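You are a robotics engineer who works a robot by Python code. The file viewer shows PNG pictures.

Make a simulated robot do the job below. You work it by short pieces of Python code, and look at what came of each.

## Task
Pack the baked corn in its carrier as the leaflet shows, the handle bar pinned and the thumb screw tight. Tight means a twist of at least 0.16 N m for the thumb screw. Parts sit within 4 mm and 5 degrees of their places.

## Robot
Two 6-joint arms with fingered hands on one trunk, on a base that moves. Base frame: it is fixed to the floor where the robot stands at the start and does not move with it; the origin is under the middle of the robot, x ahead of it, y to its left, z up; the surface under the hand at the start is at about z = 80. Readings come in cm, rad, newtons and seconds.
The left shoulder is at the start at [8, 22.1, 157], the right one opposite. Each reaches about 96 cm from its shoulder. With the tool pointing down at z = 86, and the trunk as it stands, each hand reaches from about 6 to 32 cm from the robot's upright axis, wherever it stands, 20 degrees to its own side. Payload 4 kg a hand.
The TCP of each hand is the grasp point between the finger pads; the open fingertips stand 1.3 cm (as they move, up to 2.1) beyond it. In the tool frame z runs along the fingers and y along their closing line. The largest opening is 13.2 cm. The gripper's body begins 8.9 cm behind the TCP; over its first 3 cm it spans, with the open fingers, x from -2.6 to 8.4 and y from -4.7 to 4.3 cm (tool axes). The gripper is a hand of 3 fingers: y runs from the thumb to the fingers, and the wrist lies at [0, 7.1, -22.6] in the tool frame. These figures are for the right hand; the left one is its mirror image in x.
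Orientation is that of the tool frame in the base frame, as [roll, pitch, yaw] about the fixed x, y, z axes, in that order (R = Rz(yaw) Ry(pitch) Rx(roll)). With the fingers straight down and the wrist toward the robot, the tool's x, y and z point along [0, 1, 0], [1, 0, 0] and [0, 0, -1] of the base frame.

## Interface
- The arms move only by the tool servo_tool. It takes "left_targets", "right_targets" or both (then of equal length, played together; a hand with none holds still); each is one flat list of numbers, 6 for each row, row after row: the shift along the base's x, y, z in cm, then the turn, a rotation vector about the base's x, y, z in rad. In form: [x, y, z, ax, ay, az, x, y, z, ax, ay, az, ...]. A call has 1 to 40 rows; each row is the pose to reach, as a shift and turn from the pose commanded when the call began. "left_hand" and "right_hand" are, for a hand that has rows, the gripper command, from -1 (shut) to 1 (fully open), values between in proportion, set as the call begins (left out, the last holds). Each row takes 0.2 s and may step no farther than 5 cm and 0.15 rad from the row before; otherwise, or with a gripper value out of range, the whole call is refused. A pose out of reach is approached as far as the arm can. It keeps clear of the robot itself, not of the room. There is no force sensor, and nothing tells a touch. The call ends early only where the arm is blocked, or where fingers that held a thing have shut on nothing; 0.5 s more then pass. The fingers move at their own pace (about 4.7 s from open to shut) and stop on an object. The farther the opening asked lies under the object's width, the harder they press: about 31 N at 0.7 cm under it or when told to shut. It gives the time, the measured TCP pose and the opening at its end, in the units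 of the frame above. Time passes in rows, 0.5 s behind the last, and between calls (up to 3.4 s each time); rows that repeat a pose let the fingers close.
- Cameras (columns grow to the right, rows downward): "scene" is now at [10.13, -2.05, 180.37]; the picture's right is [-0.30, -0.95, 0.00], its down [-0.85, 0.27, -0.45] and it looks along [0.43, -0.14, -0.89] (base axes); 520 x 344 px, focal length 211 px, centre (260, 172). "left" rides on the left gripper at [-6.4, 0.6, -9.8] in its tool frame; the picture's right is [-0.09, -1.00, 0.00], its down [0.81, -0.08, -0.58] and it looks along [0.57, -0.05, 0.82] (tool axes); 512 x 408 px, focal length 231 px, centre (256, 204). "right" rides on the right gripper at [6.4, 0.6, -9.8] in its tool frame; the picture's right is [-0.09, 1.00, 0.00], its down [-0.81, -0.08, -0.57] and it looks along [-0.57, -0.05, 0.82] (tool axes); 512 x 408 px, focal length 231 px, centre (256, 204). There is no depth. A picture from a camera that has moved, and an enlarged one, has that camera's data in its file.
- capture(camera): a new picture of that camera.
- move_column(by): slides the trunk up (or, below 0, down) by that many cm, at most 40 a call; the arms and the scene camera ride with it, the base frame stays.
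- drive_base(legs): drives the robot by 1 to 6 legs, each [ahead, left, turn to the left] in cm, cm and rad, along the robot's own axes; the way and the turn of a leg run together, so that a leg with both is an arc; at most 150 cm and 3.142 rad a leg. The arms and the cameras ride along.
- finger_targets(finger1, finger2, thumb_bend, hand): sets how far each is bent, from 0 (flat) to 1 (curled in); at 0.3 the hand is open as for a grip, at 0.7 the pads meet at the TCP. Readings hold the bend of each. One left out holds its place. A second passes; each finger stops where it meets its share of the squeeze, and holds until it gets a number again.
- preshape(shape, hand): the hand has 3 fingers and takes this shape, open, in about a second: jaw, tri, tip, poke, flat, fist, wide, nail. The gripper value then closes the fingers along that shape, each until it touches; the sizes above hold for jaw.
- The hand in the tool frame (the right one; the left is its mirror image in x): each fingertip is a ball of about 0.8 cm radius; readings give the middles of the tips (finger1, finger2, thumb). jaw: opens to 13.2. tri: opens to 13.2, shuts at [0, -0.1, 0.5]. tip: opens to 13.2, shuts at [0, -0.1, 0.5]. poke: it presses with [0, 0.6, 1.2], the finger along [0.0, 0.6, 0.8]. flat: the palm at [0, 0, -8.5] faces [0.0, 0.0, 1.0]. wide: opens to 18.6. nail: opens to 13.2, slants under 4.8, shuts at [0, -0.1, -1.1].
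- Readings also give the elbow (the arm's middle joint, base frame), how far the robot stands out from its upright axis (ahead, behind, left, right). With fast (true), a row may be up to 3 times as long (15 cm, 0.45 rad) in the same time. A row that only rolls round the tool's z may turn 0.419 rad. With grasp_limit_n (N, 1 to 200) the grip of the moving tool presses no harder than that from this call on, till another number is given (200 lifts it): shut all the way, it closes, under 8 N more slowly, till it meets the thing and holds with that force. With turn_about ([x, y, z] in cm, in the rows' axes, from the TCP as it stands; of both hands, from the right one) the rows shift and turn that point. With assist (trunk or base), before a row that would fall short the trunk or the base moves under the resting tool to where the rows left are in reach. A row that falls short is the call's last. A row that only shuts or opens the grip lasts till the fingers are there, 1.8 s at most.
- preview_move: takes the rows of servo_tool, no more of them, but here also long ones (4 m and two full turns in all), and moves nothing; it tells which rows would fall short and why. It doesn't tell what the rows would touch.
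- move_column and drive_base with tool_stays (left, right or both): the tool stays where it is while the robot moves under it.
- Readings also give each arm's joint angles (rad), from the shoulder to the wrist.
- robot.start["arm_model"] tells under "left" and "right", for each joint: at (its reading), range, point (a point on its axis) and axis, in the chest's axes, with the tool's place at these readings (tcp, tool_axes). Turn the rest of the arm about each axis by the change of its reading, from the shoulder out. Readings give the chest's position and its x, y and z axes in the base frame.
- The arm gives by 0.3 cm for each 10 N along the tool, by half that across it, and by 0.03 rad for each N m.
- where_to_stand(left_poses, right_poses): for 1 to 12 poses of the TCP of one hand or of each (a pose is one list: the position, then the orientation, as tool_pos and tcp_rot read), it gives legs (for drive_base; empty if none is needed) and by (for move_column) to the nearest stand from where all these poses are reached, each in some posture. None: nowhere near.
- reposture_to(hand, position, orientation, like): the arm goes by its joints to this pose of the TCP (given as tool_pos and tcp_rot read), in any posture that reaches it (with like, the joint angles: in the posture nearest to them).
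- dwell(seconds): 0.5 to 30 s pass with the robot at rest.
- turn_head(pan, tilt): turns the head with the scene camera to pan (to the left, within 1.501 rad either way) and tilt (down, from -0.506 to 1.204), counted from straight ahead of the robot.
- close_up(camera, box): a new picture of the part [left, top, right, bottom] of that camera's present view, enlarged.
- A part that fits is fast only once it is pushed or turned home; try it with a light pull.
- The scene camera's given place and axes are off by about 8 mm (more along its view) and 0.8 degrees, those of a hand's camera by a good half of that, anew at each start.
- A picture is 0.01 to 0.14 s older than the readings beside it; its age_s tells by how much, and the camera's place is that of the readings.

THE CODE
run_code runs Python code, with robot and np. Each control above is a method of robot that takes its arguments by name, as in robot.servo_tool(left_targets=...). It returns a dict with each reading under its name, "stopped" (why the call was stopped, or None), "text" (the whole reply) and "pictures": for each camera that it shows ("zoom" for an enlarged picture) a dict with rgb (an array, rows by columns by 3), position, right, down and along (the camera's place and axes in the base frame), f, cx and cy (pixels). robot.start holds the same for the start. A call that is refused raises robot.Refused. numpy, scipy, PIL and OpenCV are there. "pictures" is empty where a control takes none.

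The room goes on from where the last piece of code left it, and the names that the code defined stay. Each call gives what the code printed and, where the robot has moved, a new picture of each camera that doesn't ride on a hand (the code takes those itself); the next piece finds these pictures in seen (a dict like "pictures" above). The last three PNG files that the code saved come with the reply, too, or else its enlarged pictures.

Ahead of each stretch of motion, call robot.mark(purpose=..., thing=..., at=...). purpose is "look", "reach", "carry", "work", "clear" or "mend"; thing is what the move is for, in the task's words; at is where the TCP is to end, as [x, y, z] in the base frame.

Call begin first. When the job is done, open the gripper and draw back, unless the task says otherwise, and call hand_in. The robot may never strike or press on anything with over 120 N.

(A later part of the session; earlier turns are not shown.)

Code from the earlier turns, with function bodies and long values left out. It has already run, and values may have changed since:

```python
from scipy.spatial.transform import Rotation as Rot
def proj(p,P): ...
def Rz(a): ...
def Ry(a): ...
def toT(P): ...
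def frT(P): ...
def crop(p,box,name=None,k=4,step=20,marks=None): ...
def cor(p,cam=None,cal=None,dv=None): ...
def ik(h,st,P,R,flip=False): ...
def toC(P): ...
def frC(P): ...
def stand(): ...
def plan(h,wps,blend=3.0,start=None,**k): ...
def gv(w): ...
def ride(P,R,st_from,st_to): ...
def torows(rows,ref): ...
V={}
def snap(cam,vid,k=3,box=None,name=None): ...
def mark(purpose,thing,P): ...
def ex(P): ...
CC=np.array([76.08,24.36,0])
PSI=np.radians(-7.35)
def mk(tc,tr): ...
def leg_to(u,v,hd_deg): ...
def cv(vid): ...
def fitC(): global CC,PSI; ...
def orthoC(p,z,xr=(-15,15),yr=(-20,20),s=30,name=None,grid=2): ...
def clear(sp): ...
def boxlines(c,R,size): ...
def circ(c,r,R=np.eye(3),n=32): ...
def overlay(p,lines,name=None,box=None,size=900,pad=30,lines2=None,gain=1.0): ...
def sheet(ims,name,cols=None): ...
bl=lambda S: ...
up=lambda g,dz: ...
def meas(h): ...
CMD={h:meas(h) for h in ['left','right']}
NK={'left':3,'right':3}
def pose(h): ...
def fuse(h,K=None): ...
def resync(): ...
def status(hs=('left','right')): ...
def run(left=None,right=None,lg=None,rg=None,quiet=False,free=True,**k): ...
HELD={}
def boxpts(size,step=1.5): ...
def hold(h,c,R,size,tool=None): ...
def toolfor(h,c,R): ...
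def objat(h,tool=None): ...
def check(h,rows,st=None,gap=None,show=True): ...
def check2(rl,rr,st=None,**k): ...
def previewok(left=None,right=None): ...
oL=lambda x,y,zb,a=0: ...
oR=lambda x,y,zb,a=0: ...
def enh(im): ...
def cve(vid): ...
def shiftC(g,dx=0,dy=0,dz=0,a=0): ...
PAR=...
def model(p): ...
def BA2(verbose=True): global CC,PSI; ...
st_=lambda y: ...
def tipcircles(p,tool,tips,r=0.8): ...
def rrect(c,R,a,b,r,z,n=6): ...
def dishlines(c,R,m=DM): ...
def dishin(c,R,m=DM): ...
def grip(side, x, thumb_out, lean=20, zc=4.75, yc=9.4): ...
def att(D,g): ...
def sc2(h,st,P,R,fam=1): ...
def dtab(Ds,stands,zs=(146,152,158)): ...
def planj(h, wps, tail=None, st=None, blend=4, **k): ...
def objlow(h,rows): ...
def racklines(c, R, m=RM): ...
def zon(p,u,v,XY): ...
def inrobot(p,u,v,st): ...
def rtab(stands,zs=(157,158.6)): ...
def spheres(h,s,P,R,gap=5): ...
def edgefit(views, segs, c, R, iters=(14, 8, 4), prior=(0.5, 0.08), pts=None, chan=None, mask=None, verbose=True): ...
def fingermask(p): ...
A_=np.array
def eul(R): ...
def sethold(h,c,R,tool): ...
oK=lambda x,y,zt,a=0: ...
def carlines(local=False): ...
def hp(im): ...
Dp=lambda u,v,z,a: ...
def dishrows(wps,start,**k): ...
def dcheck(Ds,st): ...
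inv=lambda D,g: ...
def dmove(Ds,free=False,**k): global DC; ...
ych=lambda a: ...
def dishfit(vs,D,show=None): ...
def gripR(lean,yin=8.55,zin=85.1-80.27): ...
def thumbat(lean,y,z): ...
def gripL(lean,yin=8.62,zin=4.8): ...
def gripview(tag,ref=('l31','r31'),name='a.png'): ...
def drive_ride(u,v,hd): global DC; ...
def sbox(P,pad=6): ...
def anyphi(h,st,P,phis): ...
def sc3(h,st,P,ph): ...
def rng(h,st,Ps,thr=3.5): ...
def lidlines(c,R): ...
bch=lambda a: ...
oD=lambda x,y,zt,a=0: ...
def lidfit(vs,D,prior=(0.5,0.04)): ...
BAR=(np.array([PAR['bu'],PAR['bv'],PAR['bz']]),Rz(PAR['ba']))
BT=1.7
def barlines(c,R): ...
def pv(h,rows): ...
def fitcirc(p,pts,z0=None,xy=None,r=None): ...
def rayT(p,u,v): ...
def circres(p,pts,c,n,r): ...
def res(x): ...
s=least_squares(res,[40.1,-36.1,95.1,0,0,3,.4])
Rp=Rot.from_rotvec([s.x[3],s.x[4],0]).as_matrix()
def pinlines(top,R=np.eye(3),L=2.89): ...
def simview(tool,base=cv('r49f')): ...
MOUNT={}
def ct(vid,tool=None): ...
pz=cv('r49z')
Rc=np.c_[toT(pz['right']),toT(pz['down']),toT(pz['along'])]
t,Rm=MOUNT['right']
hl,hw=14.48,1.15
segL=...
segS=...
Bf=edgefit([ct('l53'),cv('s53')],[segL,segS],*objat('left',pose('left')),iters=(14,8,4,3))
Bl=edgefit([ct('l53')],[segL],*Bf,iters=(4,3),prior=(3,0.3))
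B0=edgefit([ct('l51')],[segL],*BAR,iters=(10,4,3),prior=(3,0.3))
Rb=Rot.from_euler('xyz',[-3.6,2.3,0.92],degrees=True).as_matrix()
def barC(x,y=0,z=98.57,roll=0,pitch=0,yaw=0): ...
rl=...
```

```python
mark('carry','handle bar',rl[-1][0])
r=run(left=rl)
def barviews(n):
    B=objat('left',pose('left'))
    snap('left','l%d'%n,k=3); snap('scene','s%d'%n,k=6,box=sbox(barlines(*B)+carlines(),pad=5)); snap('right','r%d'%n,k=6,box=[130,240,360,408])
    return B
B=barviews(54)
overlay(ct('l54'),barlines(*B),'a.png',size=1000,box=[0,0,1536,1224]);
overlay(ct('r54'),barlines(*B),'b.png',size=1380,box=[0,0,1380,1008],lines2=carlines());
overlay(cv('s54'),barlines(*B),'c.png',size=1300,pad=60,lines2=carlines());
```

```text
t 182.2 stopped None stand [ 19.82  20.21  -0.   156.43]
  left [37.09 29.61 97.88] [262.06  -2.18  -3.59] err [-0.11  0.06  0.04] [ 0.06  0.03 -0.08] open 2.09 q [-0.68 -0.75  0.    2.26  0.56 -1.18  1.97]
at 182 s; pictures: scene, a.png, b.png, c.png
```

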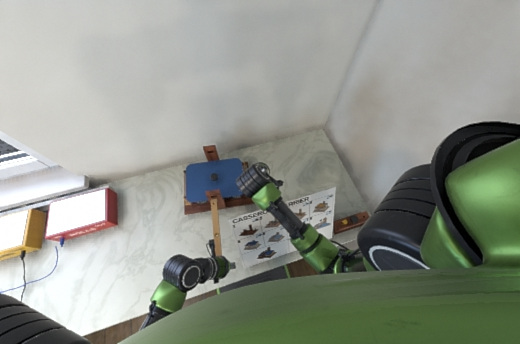

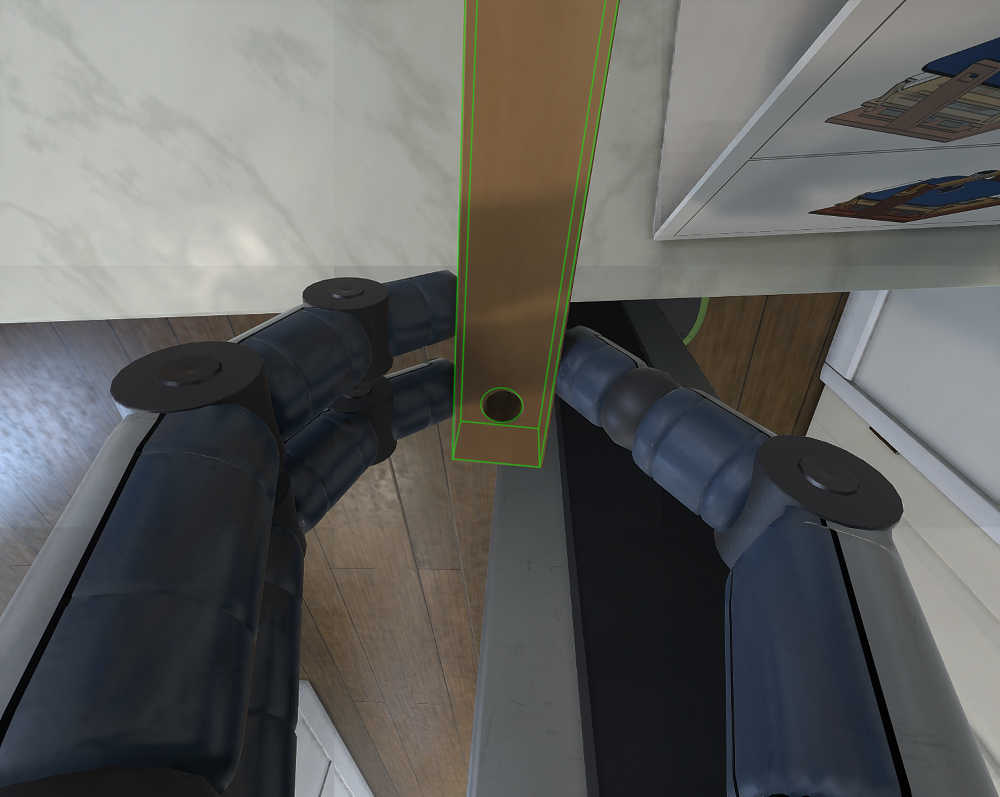

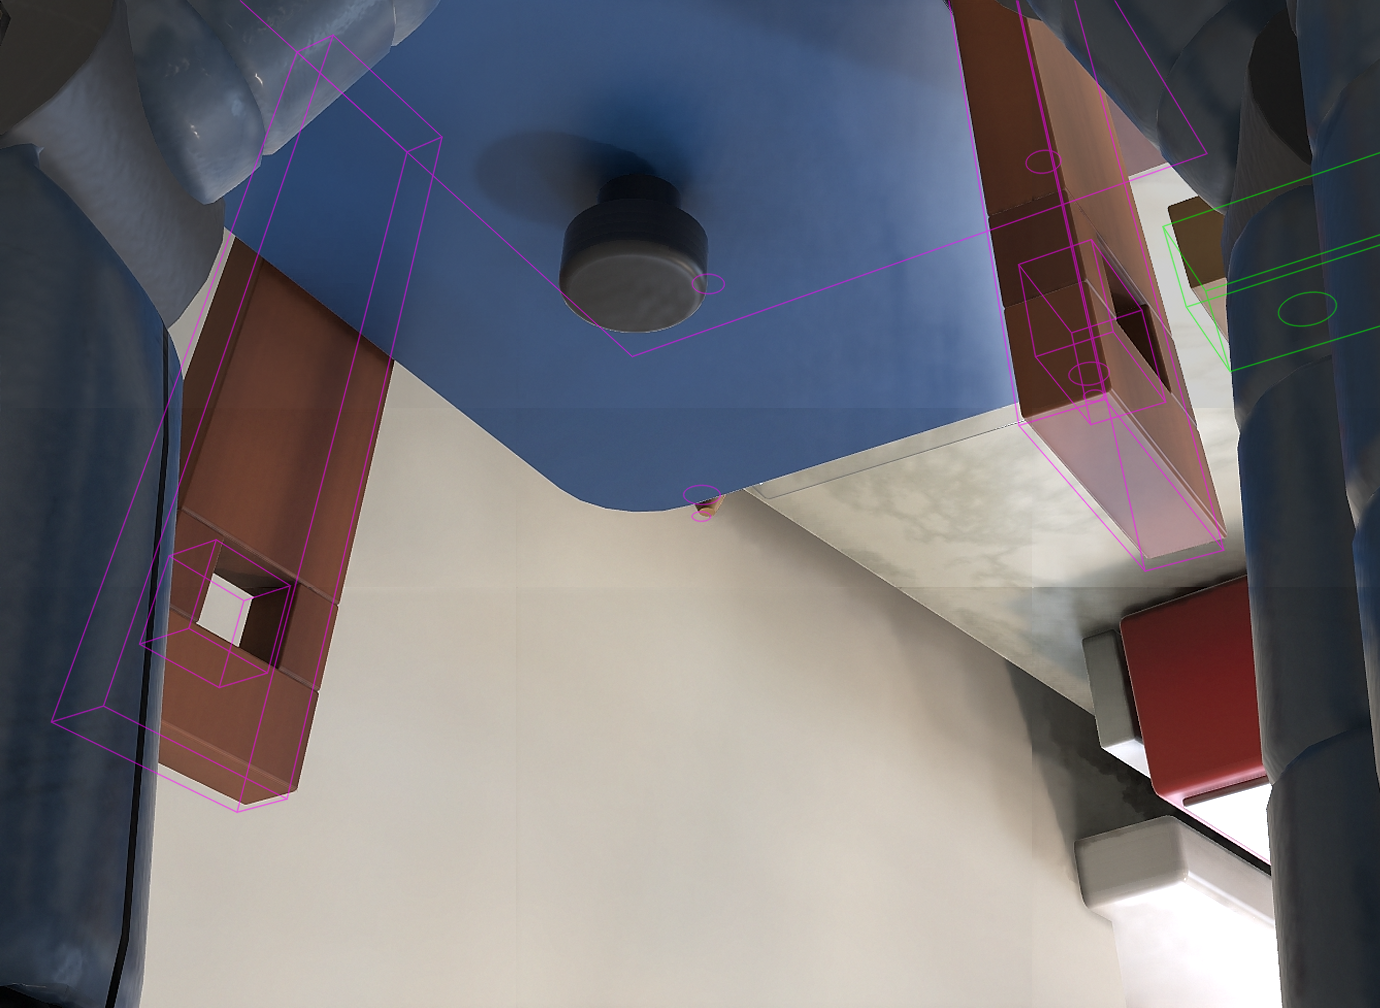

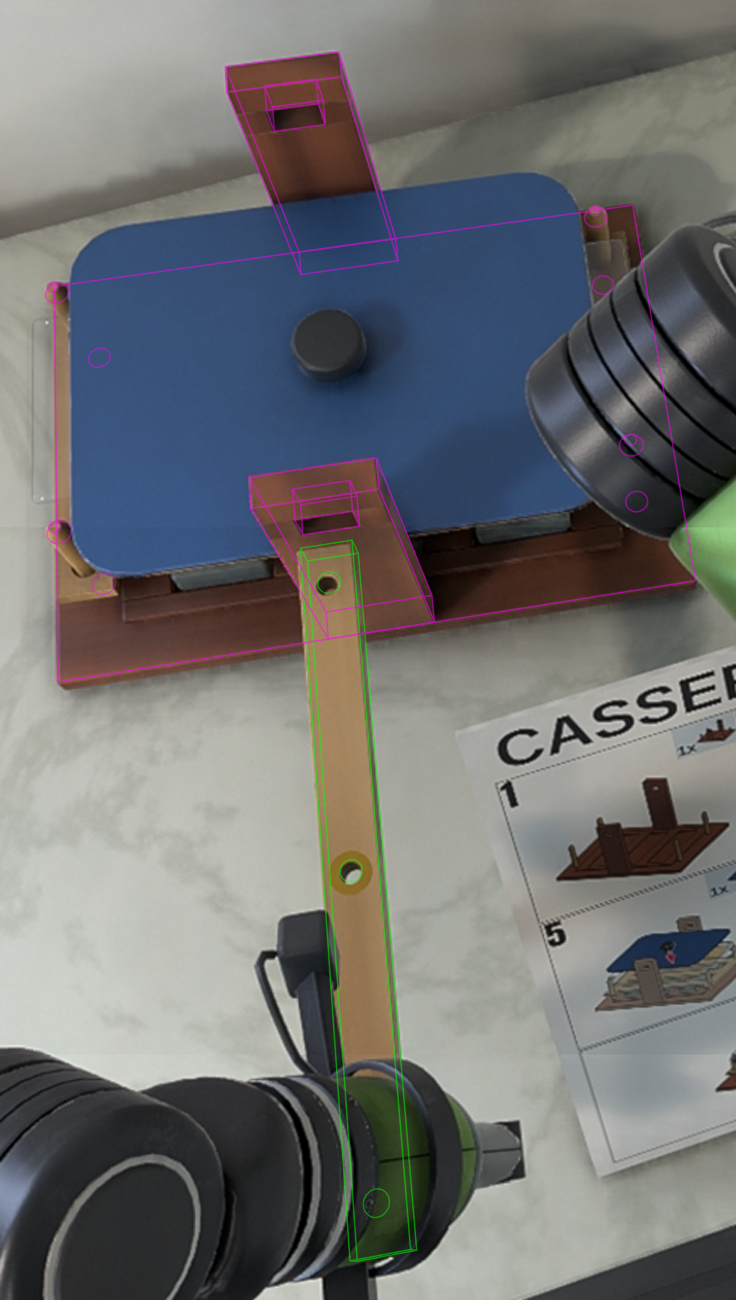

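```python
pr=PAR; ui,uo,uw,uz,sw,sb,st_=[pr[k] for k in['ui','uo','uw','uz','sw','sb','st']]
print(CC)
def regview(p,segs,iters=(16,10,5,3),mask=None,pts=None,prior=(0.1,0.004)):
    c0=frC(np.array([0,0,98.])); R0=Rz(PSI)
    c,R=edgefit([p],[[L-[0,0,98.] for L in segs]],c0,R0,iters=iters,prior=prior,mask=[mask] if mask is not None else None,pts=pts)
    Q=R0@R.T; q=dict(p); q['position']=frT(c0+Q@(toT(p['position'])-c))
    for k in['right','down','along']: q[k]=frT(Q@toT(p[k]))
    return q
rect=lambda x,y,z0,z1:A_([[x,-y,z0],[x,y,z0],[x,y,z1],[x,-y,z1],[x,-y,z0]])
segCR=[A_([[-ui,-uw,92],[-ui,-uw,uz],[-ui,uw,uz],[-uo,uw,uz],[-uo,uw,92]]),rect(-uo,sw,sb,st_),A_([[ui,uw,91],[ui,uw,uz],[uo,uw,uz],[uo,0.5,uz]]),rect(ui,sw,sb,st_)]
segCS=[rect(-uo,sw,sb,st_),rect(ui,sw,sb,st_),A_([[-uo,uw,90],[-uo,uw,uz],[-ui,uw,uz],[-ui,-uw,uz],[-ui,-uw,92]]),A_([[ui,uw,90],[ui,uw,uz],[uo,uw,uz],[uo,-uw,uz],[uo,-uw,88]])]
pr54=regview(ct('r54'),segCR); ps54=regview(cv('s54'),segCS,iters=(4,3,2))
overlay(pr54,barlines(*B),'b.png',size=1100,box=[950,150,1330,600],lines2=carlines(),gain=1.3);
uv=proj(ps54,frT(frC(np.array([-12.5,0,98.]))))
crop(ps54,[uv[0]-55,uv[1]-60,uv[0]+55,uv[1]+60],'c.png',k=9,step=10);
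crop(pr54,[1080,170,1260,410],'a.png',k=5,step=10);
```

```text
[76.128 24.388  0.   ]
edgefit n [130] median res 0.44 d [-0.13  0.   -0.1 ] [-0.4   0.11  0.55]
edgefit n [178] median res 0.06 d [ 0.05  0.03 -0.05] [-0.01 -0.02 -0.08]
at 182 s; pictures: b.png, c.png, a.png
```

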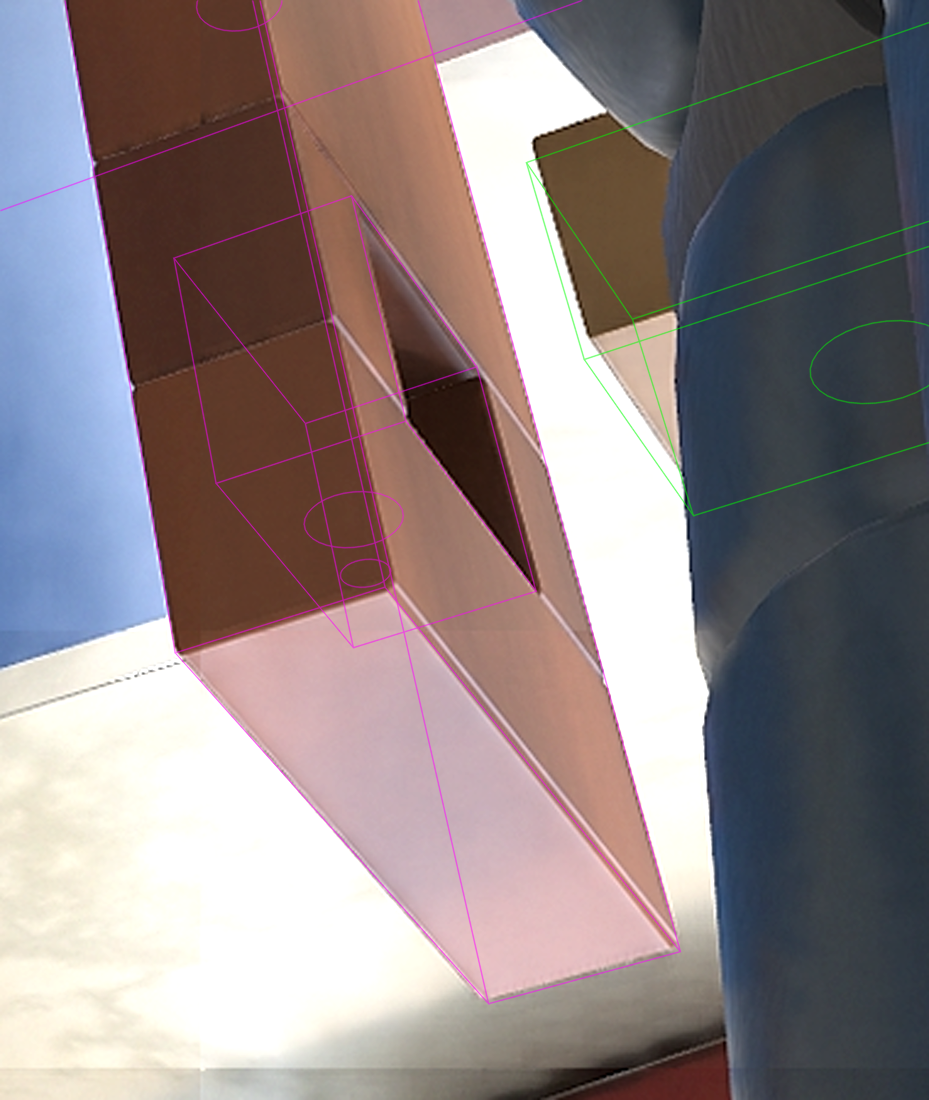

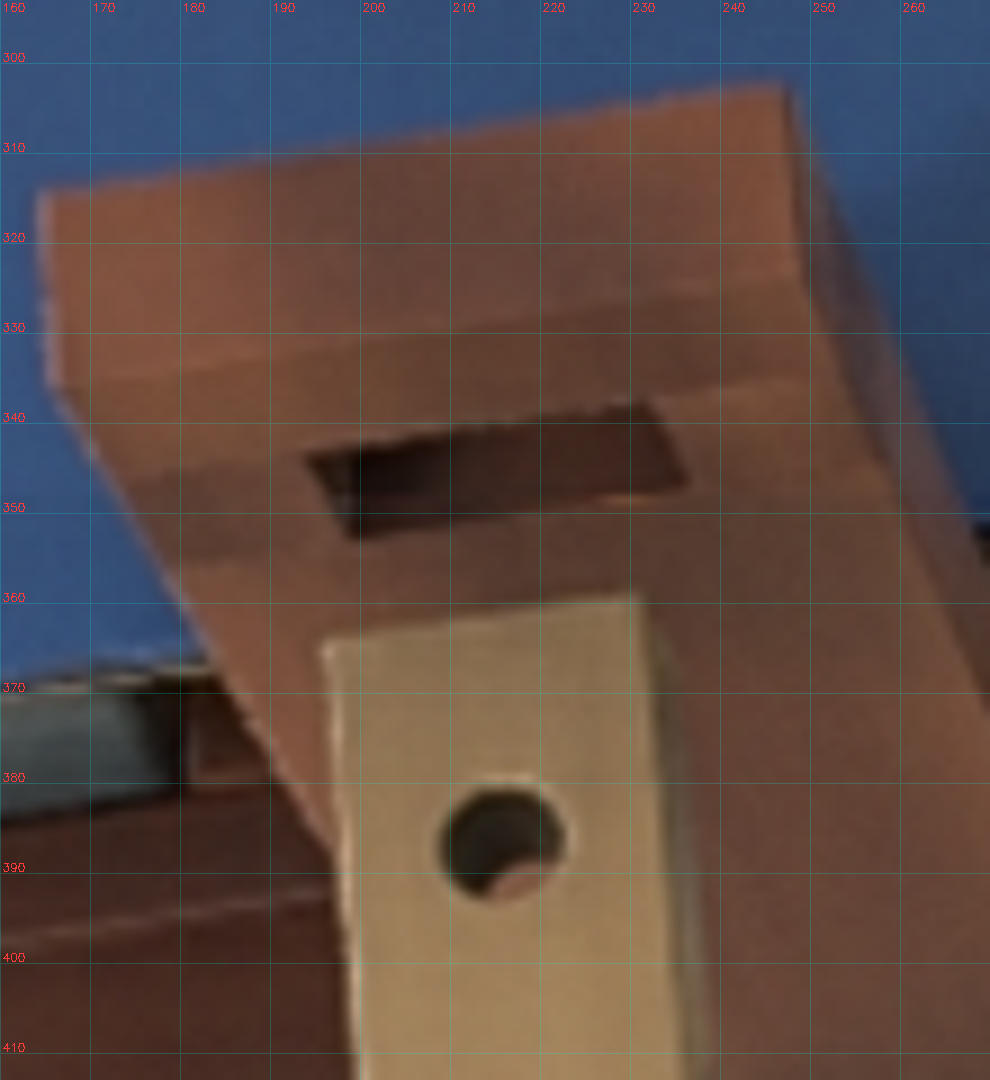

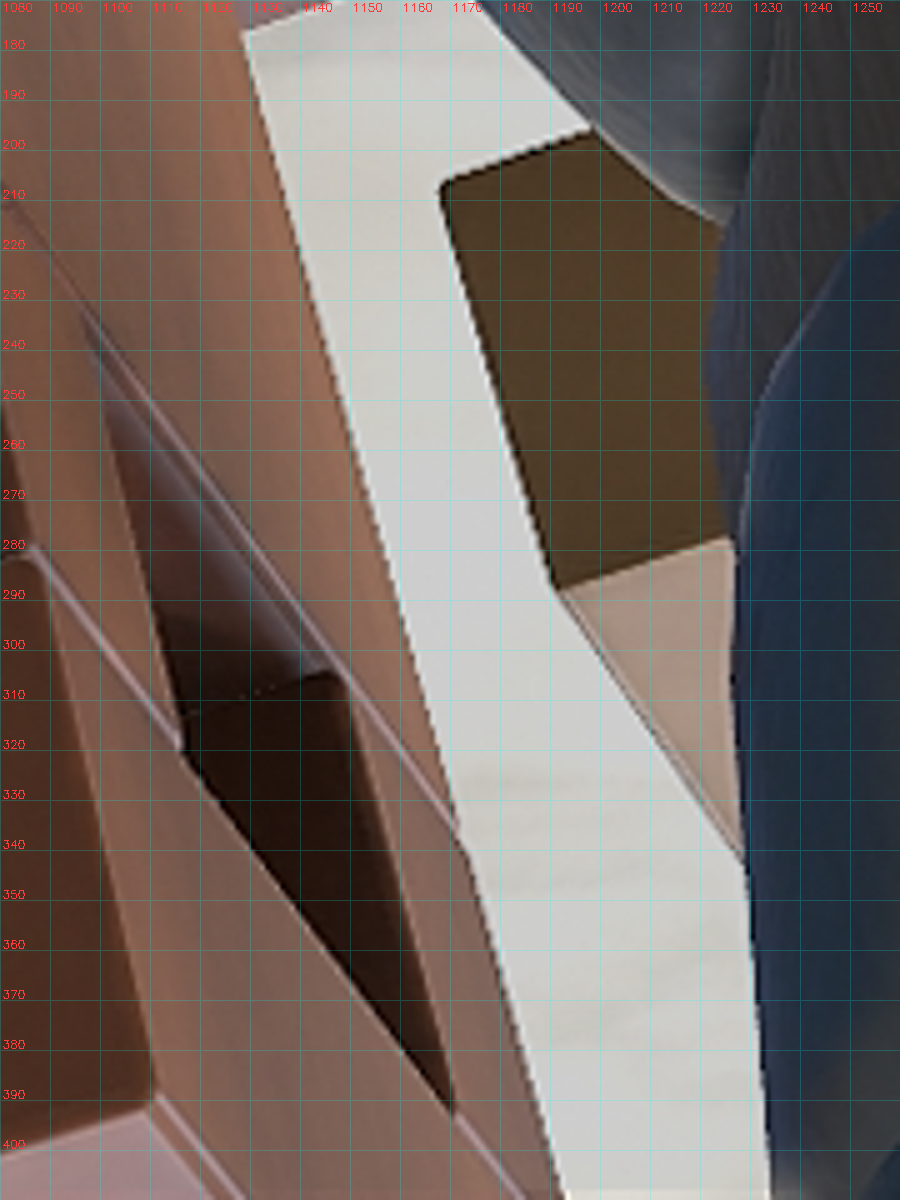

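```python
segR=[A_([[hl-.55,-hw,-BT],[hl,-hw,-BT],[hl,-hw,0],[hl-.6,-hw,0]]),A_([[hl,-hw,0],[hl,0.6,0]])]
segS=[A_([[-2,hw,0],[hl,hw,0]]),A_([[-5,-hw,0],[hl,-hw,0]]),A_([[hl,-hw,0],[hl,hw,0]]),circ(np.array([12.66,0,0]),.5)]
Bf=edgefit([ct('l54'),ps54,pr54],[segL,segS,segR],B[0]+[0,0,-.2],B[1]@Ry(0.014),iters=(10,6,3),pts=[(2,[hl,-hw,-BT],1167,206),(2,[hl,-hw,0],1190.5,288.5)])
def rep(Bf): print('centre',toC(Bf[0]),'eul',eul(Rz(-PSI)@Bf[1]),'tip',toC(Bf[0]+Bf[1]@[hl,0,0]),'grip',toC(Bf[0]+Bf[1]@[-11.6,0,0]))
rep(Bf); rep(B)
overlay(pr54,barlines(*Bf),'b.png',size=900,box=[950,150,1330,600],lines2=carlines(),gain=1.3);
overlay(ps54,barlines(*Bf),'c.png',size=1300,pad=30);
```

```text
edgefit n [72, 124, 10] median res 0.52 d [-0.05  0.01  0.13] [-0.69 -0.18  0.29]
centre [-27.684   0.008  98.503] eul [-0.65  0.55  0.26] tip [-13.205   0.074  98.365] grip [-39.283  -0.045  98.614]
centre [-27.629   0.007  98.577] eul [ 0.01  0.01 -0.02] tip [-13.149   0.002  98.575] grip [-39.229   0.011  98.579]
at 182 s; pictures: b.png, c.png
```

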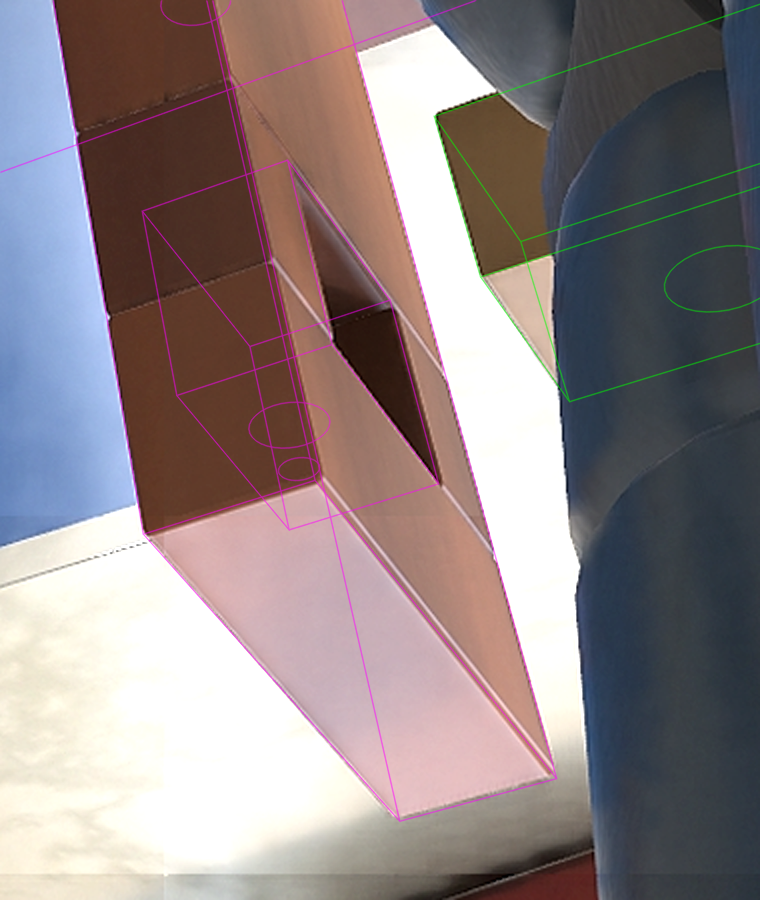

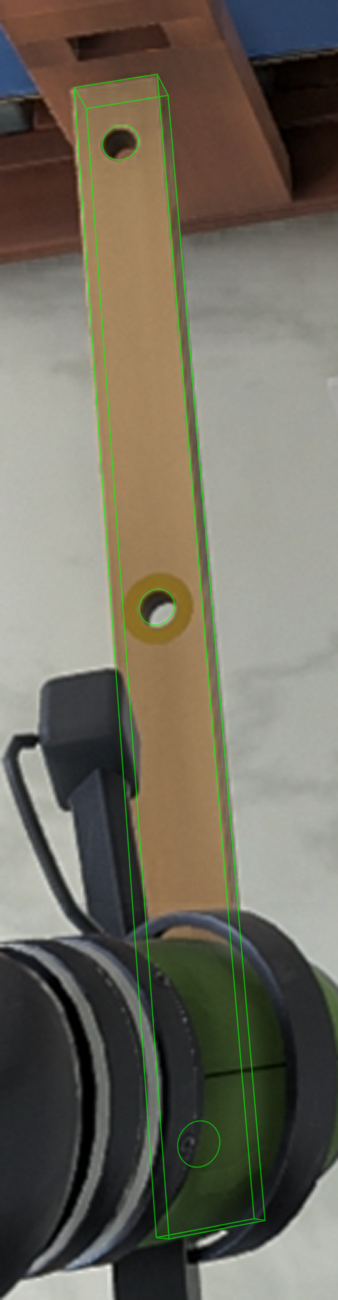

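```python
sethold('left',*Bf,pose('left'))
rl=plan('left',[barC(-27.0,z=98.58,roll=-0.6),barC(-22.5,z=98.58,roll=-0.6)],blend=0.3,v=0.8,vstart=0.25,acc=0.12)
check2(rl,[pose('right')]); previewok(left=rl)
print([round(toC(P)[0],2) for P,R in rl])
mark('work','handle bar',barC(-3)[0])
r=run(left=rl,free=False)
B=barviews(55)
pr55=regview(ct('r55'),segCR); ps55=regview(cv('s55'),segCS[1:],iters=(4,3,2))
overlay(ct('l55'),barlines(*B),'a.png',size=1000,box=[0,0,1536,1224]);
overlay(pr55,barlines(*B),'b.png',size=1000,box=[750,50,1330,650],lines2=carlines());
overlay(ps55,barlines(*B),'c.png',size=1300,pad=60,lines2=carlines());
```

```text
left 9 rows; margin 0.30 jump 0.03 zmin 96.3 {'wall': 48.3, 'leaf': 4.8, 'upr': 15.9, 'dow': 28.4} ('obj', {'wall': 30.4, 'leaf': 5.0, 'upr': 0.0, 'dow': 14.6}) q_end [-0.5  -0.61  0.    2.22  0.59 -1.35  1.86]
right 1 rows; margin 0.45 jump 0.00 zmin 102.1 {'wall': 34.6, 'leaf': 4.1, 'upr': 13.7, 'dow': 14.1} ('obj', {'wall': 39.0, 'leaf': 8.5, 'upr': 15.7, 'dow': 10.6}) q_end [-0.49 -0.23  0.    2.12 -0.59 -1.51 -2.18]
arm-arm 15.8
['every row is in reach']
[np.float64(-39.0), np.float64(-38.58), np.float64(-38.05), np.float64(-37.39), np.float64(-36.63), np.float64(-35.9), np.float64(-35.23), np.float64(-34.64), np.float64(-34.11)]
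STOPPED/OFF None
time_s: 184.7
left_tool_pos: [49.67, 8.81, 97.78]
left_tcp_rot: [3.079, 0.029, 2.558]
left_opening: 2.16
left_shape: jaw
left_bend: [0.65, 0.65, 0.63]
left_fingertips: [[-1.13, 1.53, 0.53], [1.21, 1.69, 0.4], [-0.02, -1.77, 0.17]]
left_joint angles: [-0.501, -0.634, 0.0, 2.213, 0.597, -1.346, 1.857]
left_elbow: [32.42, 41.51, 124.61]
right_tool_pos: [57.19, -18.37, 103.64]
right_tcp_rot: [-3.14, 0.002, -2.579]
right_opening: 0.6
right_shape: jaw
right_bend: [0.68, 0.69, 0.68]
right_fingertips: [[1.13, 1.23, 0.51], [-1.27, 1.02, 0.5], [0.04, -1.19, 0.41]]
right_joint angles: [-0.492, -0.225, 0.0, 2.11, -0.592, -1.506, -2.162]
right_elbow: [19.78, -14.05, 119.35]
left joints allow a turn about the tool's z of: [0.873, -0.698]
trunk travel left (down, up): [-81.8, 2.2]
robot x, y, heading: [26.82, 9.36, -0.443]
stands out: [44.6, 29.0, 38.6, 31.7]
chest position: [26.48, 9.72, 156.6]
chest axes: [[0.9026, -0.4305, 0.0035], [0.4305, 0.9026, -0.0007], [-0.0029, 0.0021, 1.0]]
head pan, tilt: [-0.304, 1.103]
t 184.7 stopped None stand [ 19.22  20.17   0.   156.6 ]
  left [41.04 29.34 97.78] [262.06  -1.66  -3.59] err [-1.28  0.39 -0.04] [0.14 1.08 0.2 ] open 2.16 q [-0.5  -0.63  0.    2.21  0.6  -1.35  1.86]
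edgefit n [36] median res 0.50 d [-0.   -0.02 -0.29] [-0.13  0.04 -2.16]
edgefit n [86] median res 0.30 d [-0.14 -0.23 -0.09] [ 0.07  0.01 -0.48]
at 185 s; pictures: scene, a.png, b.png, c.png
```

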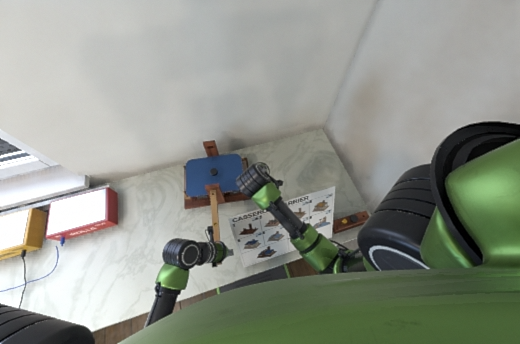

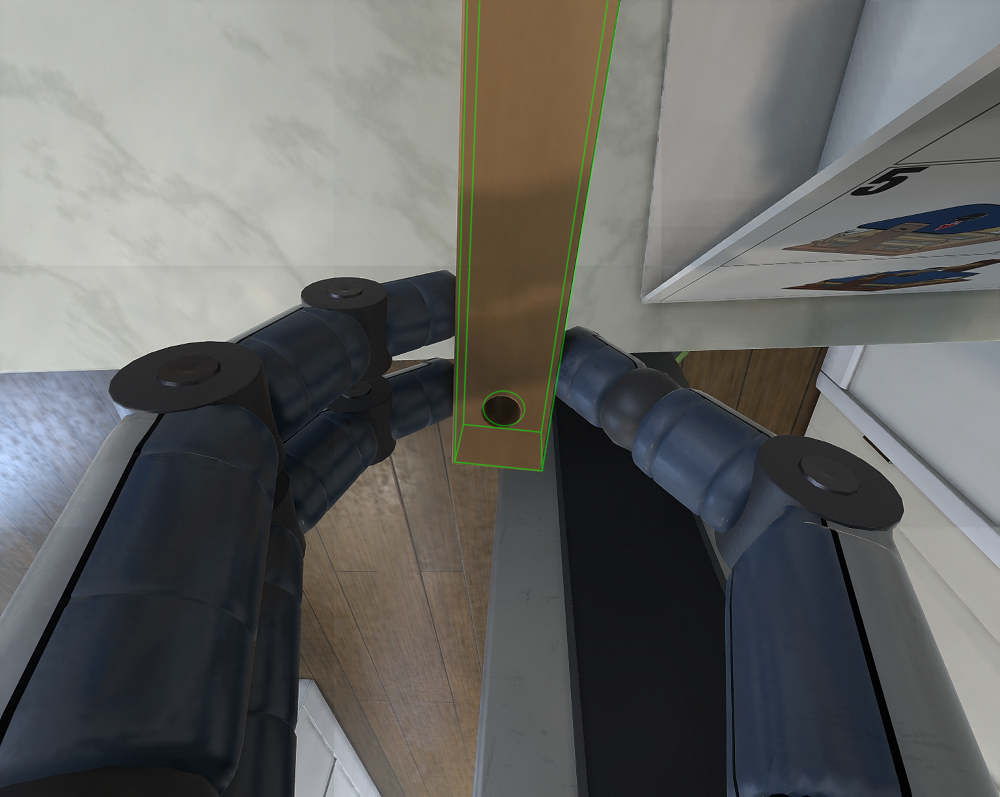

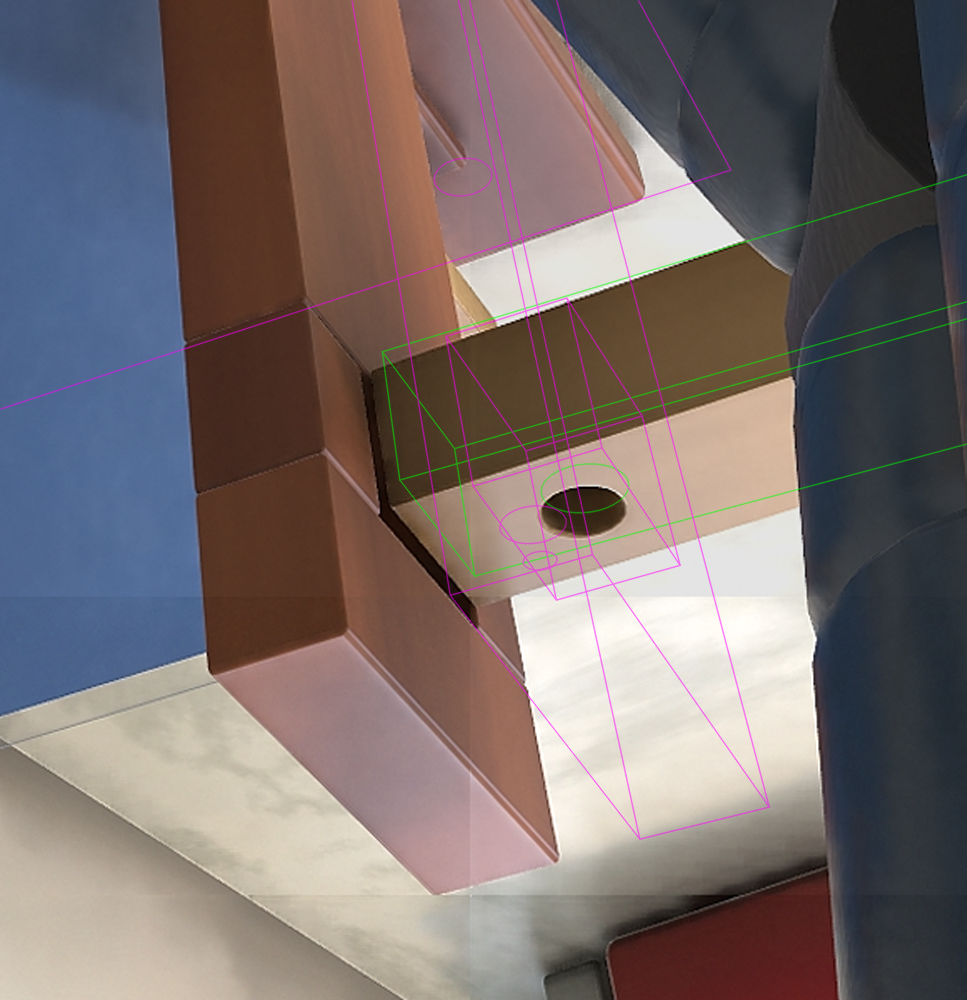

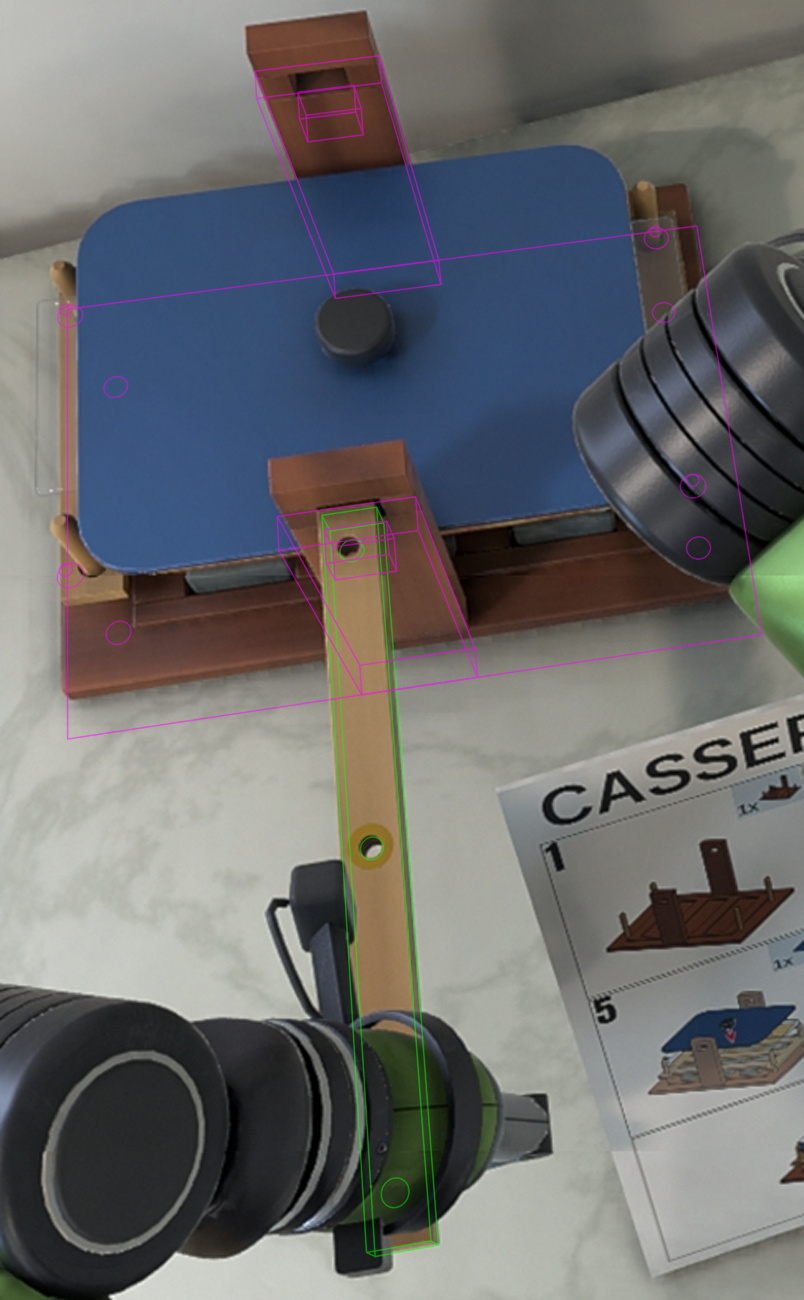

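```python
CMD['left']=rl[-1]; NK['left']=4
print(meas('right')[0],V['r54']['tool'][0])
CMD['right']=V['r54']['tool']; NK['right']=4
c0=frC(np.array([2.4,0.3,98.])); R0=Rz(PSI)
segB=[A_([[-11.81,16.85,81.6],[-11.81,5,81.6]]),A_([[-11.81,-4,81.6],[-11.81,-14,81.6]]),A_([[-11.81,16.85,81.6],[-8,16.85,81.6]])]
segCR2=[A_([[-ui,-uw,92],[-ui,-uw,uz],[-ui,uw,uz],[-uo,uw,uz],[-uo,uw,99]]),A_([[ui,uw,91],[ui,uw,uz],[uo,uw,uz],[uo,1.5,uz]])]
sh=lambda S:[L-[0,0,98.] for L in S]
snap('scene','s55',k=6,box=[170,125,260,270])
Cf=edgefit([cv('s55')],[sh(segCS[1:]+segB)],c0,R0,iters=(12,8,4,2),prior=(1,0.05))
print(toC(Cf[0]),eul(Rz(-PSI)@Cf[1]))
Cf=edgefit([cv('s55'),cv('r55')],[sh(segCS[1:]+segB),sh(segCR2)],*Cf,iters=(20,10,4,2),prior=(1,0.05))
print(toC(Cf[0]),eul(Rz(-PSI)@Cf[1]))
cl=[Cf[0]+(L-[0,0,98.])@Cf[1].T for L in carlines(True)]
overlay(cv('r55'),cl,'b.png',size=1380,box=[0,0,1380,1008]);
overlay(cv('s55'),cl,'c.png',size=1200,pad=40);
crop(cv('s55'),[200,340,330,460],'a.png',k=8,step=0);
```

```text
[ 59.527   8.04  103.64 ] [ 59.69    7.882 103.49 ]
edgefit n [220] median res 0.51 d [-0.6  -0.36  0.94] [-0.05  1.43  0.01]
[ 1.848 -0.132 98.944] [-0.23  1.42  0.  ]
edgefit n [216, 27] median res 0.50 d [ 0.28  0.02 -0.49] [ 0.11  0.43 -0.16]
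[ 2.123 -0.08  98.453] [-0.18  1.86 -0.16]
at 185 s; pictures: b.png, c.png, a.png
```

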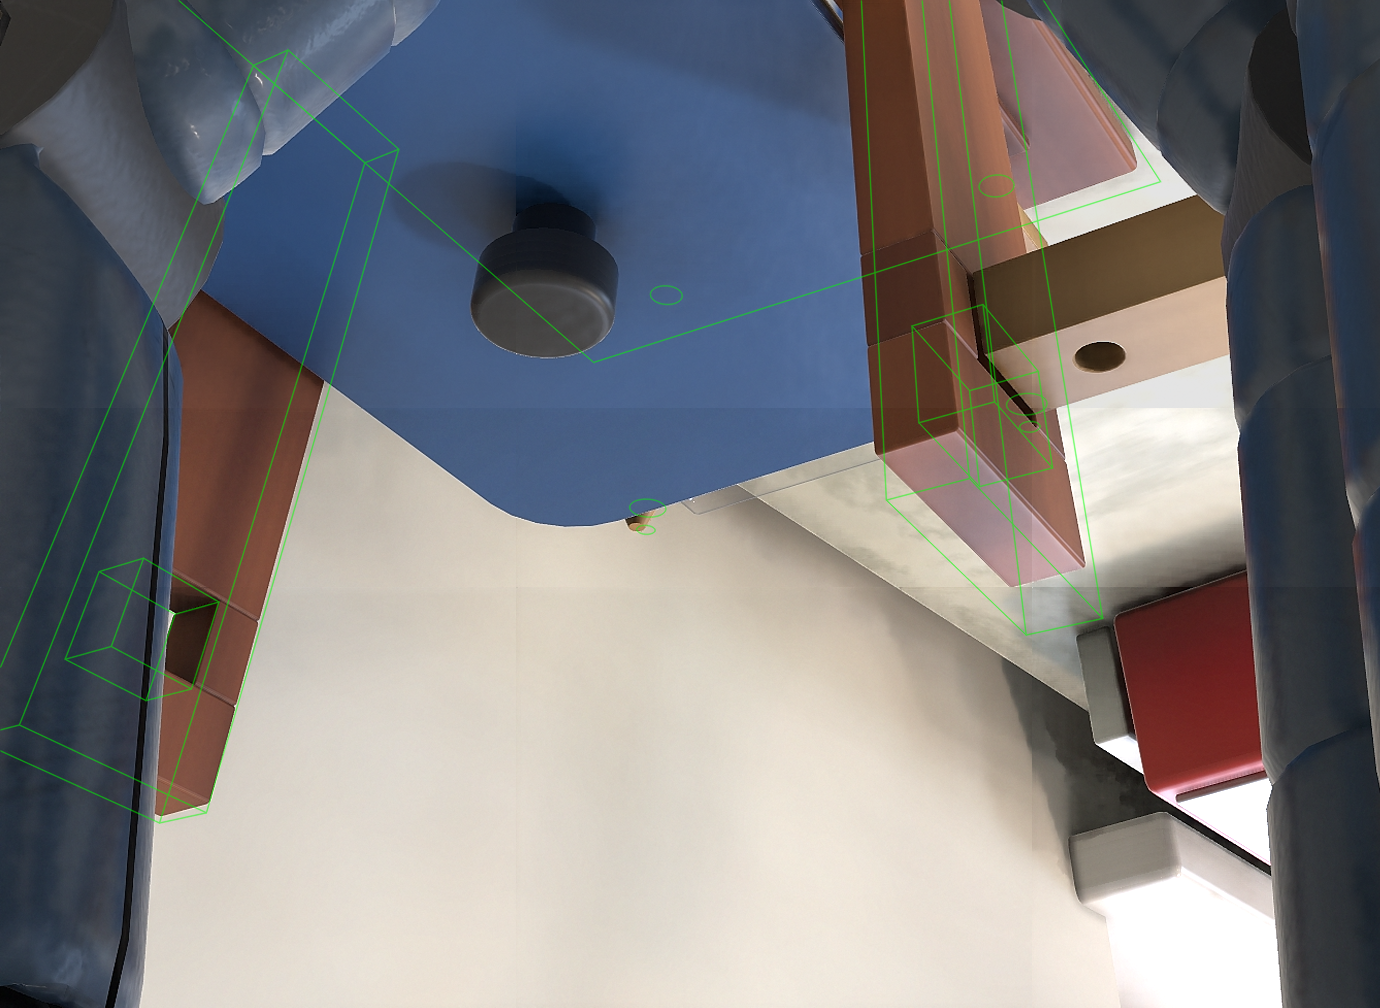

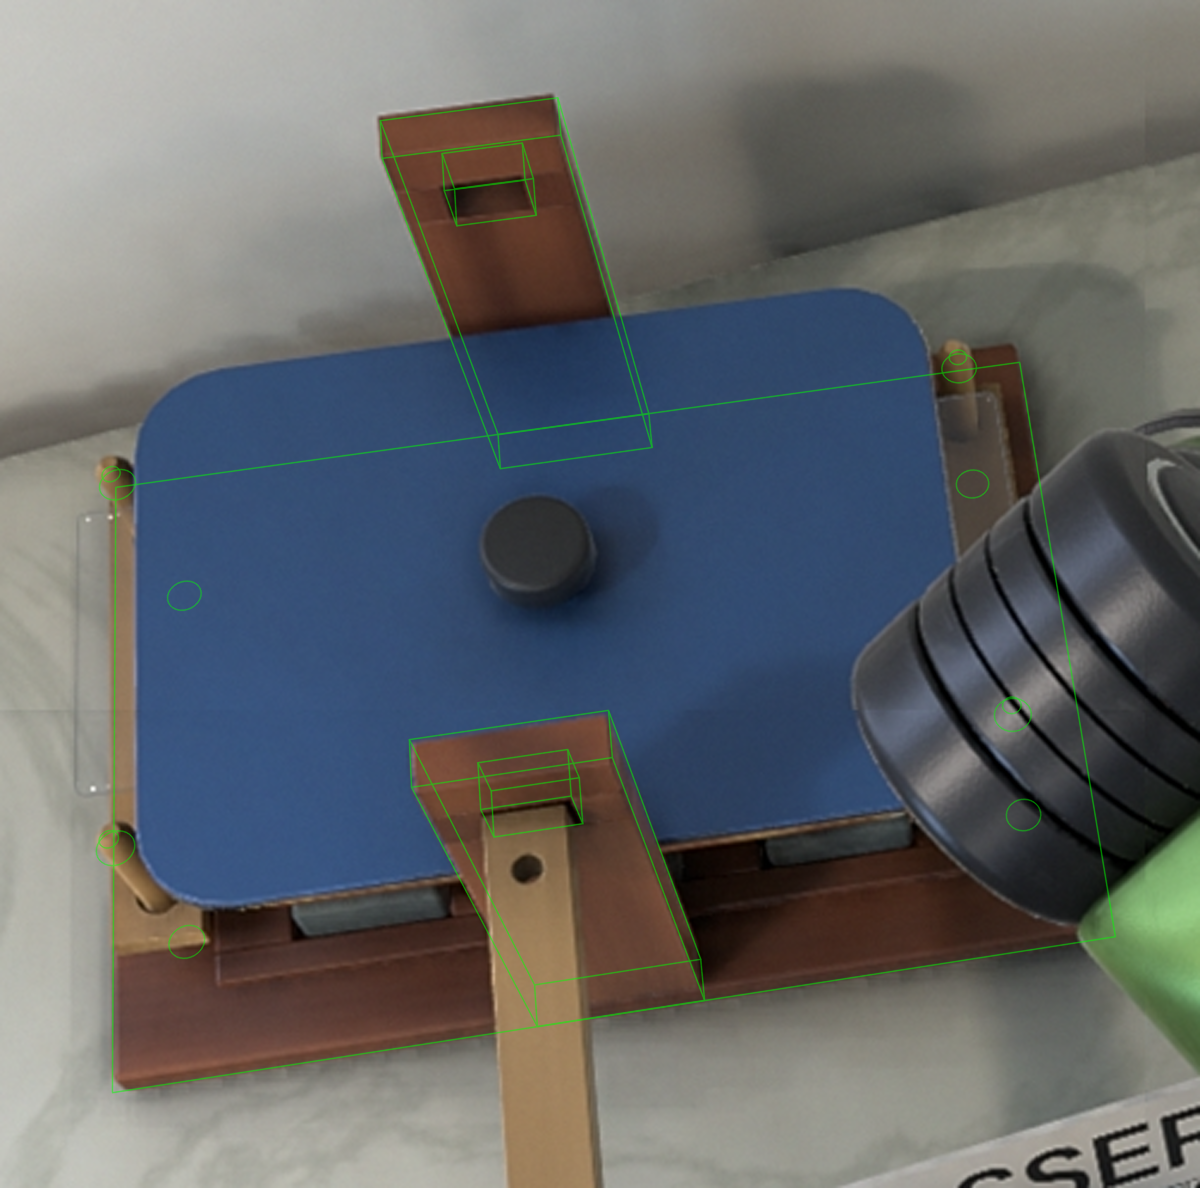

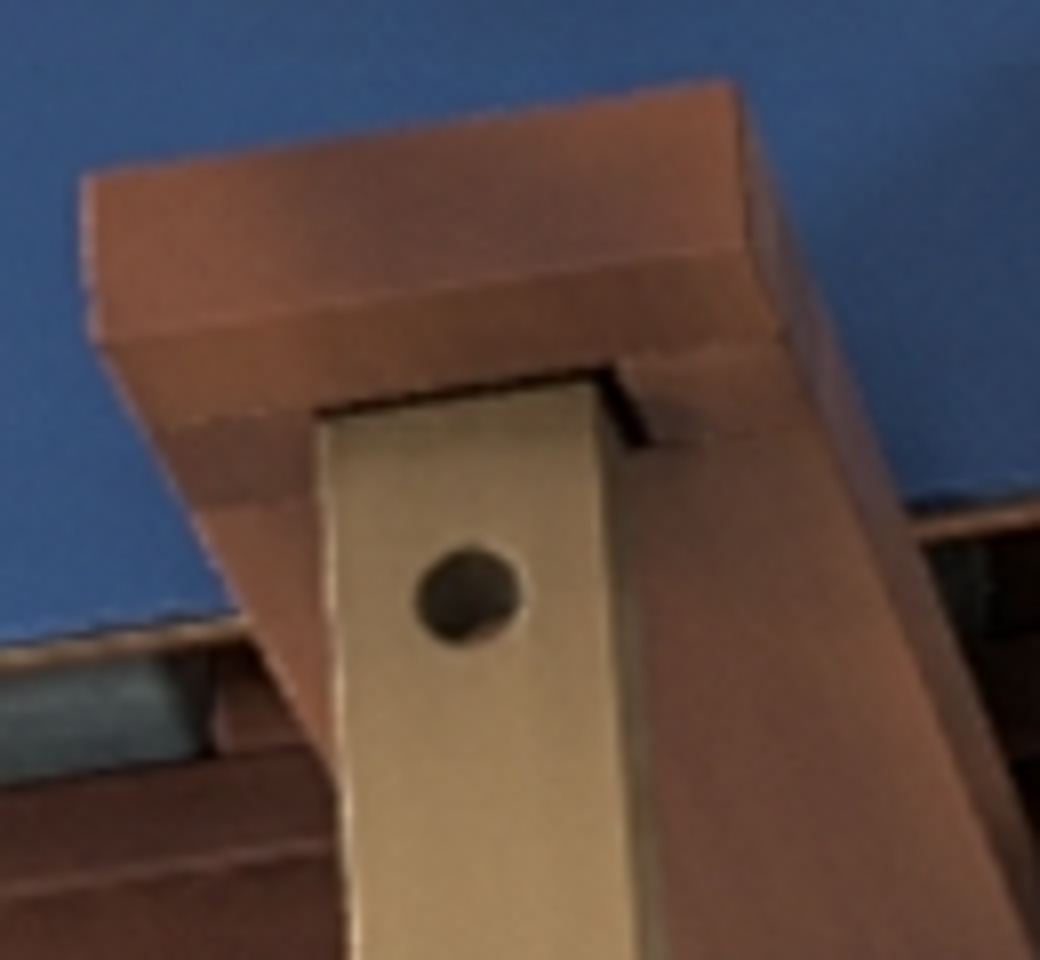

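```python
pts=[(1,[-ui,-uw,uz-98],876,455),(1,[-uo,-uw,uz-98],958,430),(1,[-ui,uw,uz-98],1012,587),(1,[-uo,uw,uz-98],1085,566),(1,[ui,uw,uz-98],209,804),(1,[uo,uw,uz-98],161,816)]
Cf=edgefit([cv('s55'),cv('r55')],[sh(segCS[1:]+segB),sh(segCR2)],frC(np.array([2.5,0.1,98.])),R0,iters=(10,6,4,2),prior=(1,0.05),pts=pts)
print(toC(Cf[0]),eul(Rz(-PSI)@Cf[1]))
cl=[Cf[0]+(L-[0,0,98.])@Cf[1].T for L in carlines(True)]
overlay(cv('s55'),cl,'c.png',size=1200,pad=40);
overlay(cv('r55'),cl,'b.png',size=1000,box=[0,0,1380,1008]);
q=dict(cv('r55')); q['rgb']=np.clip(255*(q['rgb']/255.)**0.6,0,255)
crop(q,[930,230,1130,470],'a.png',k=5,step=20);
```

```text
edgefit n [221, 69] median res 0.48 d [-0.1  -0.02 -0.12] [-0.24  0.11 -0.01]
[ 2.408  0.065 97.879] [-0.25  0.08 -0.01]
at 185 s; pictures: c.png, b.png, a.png
```

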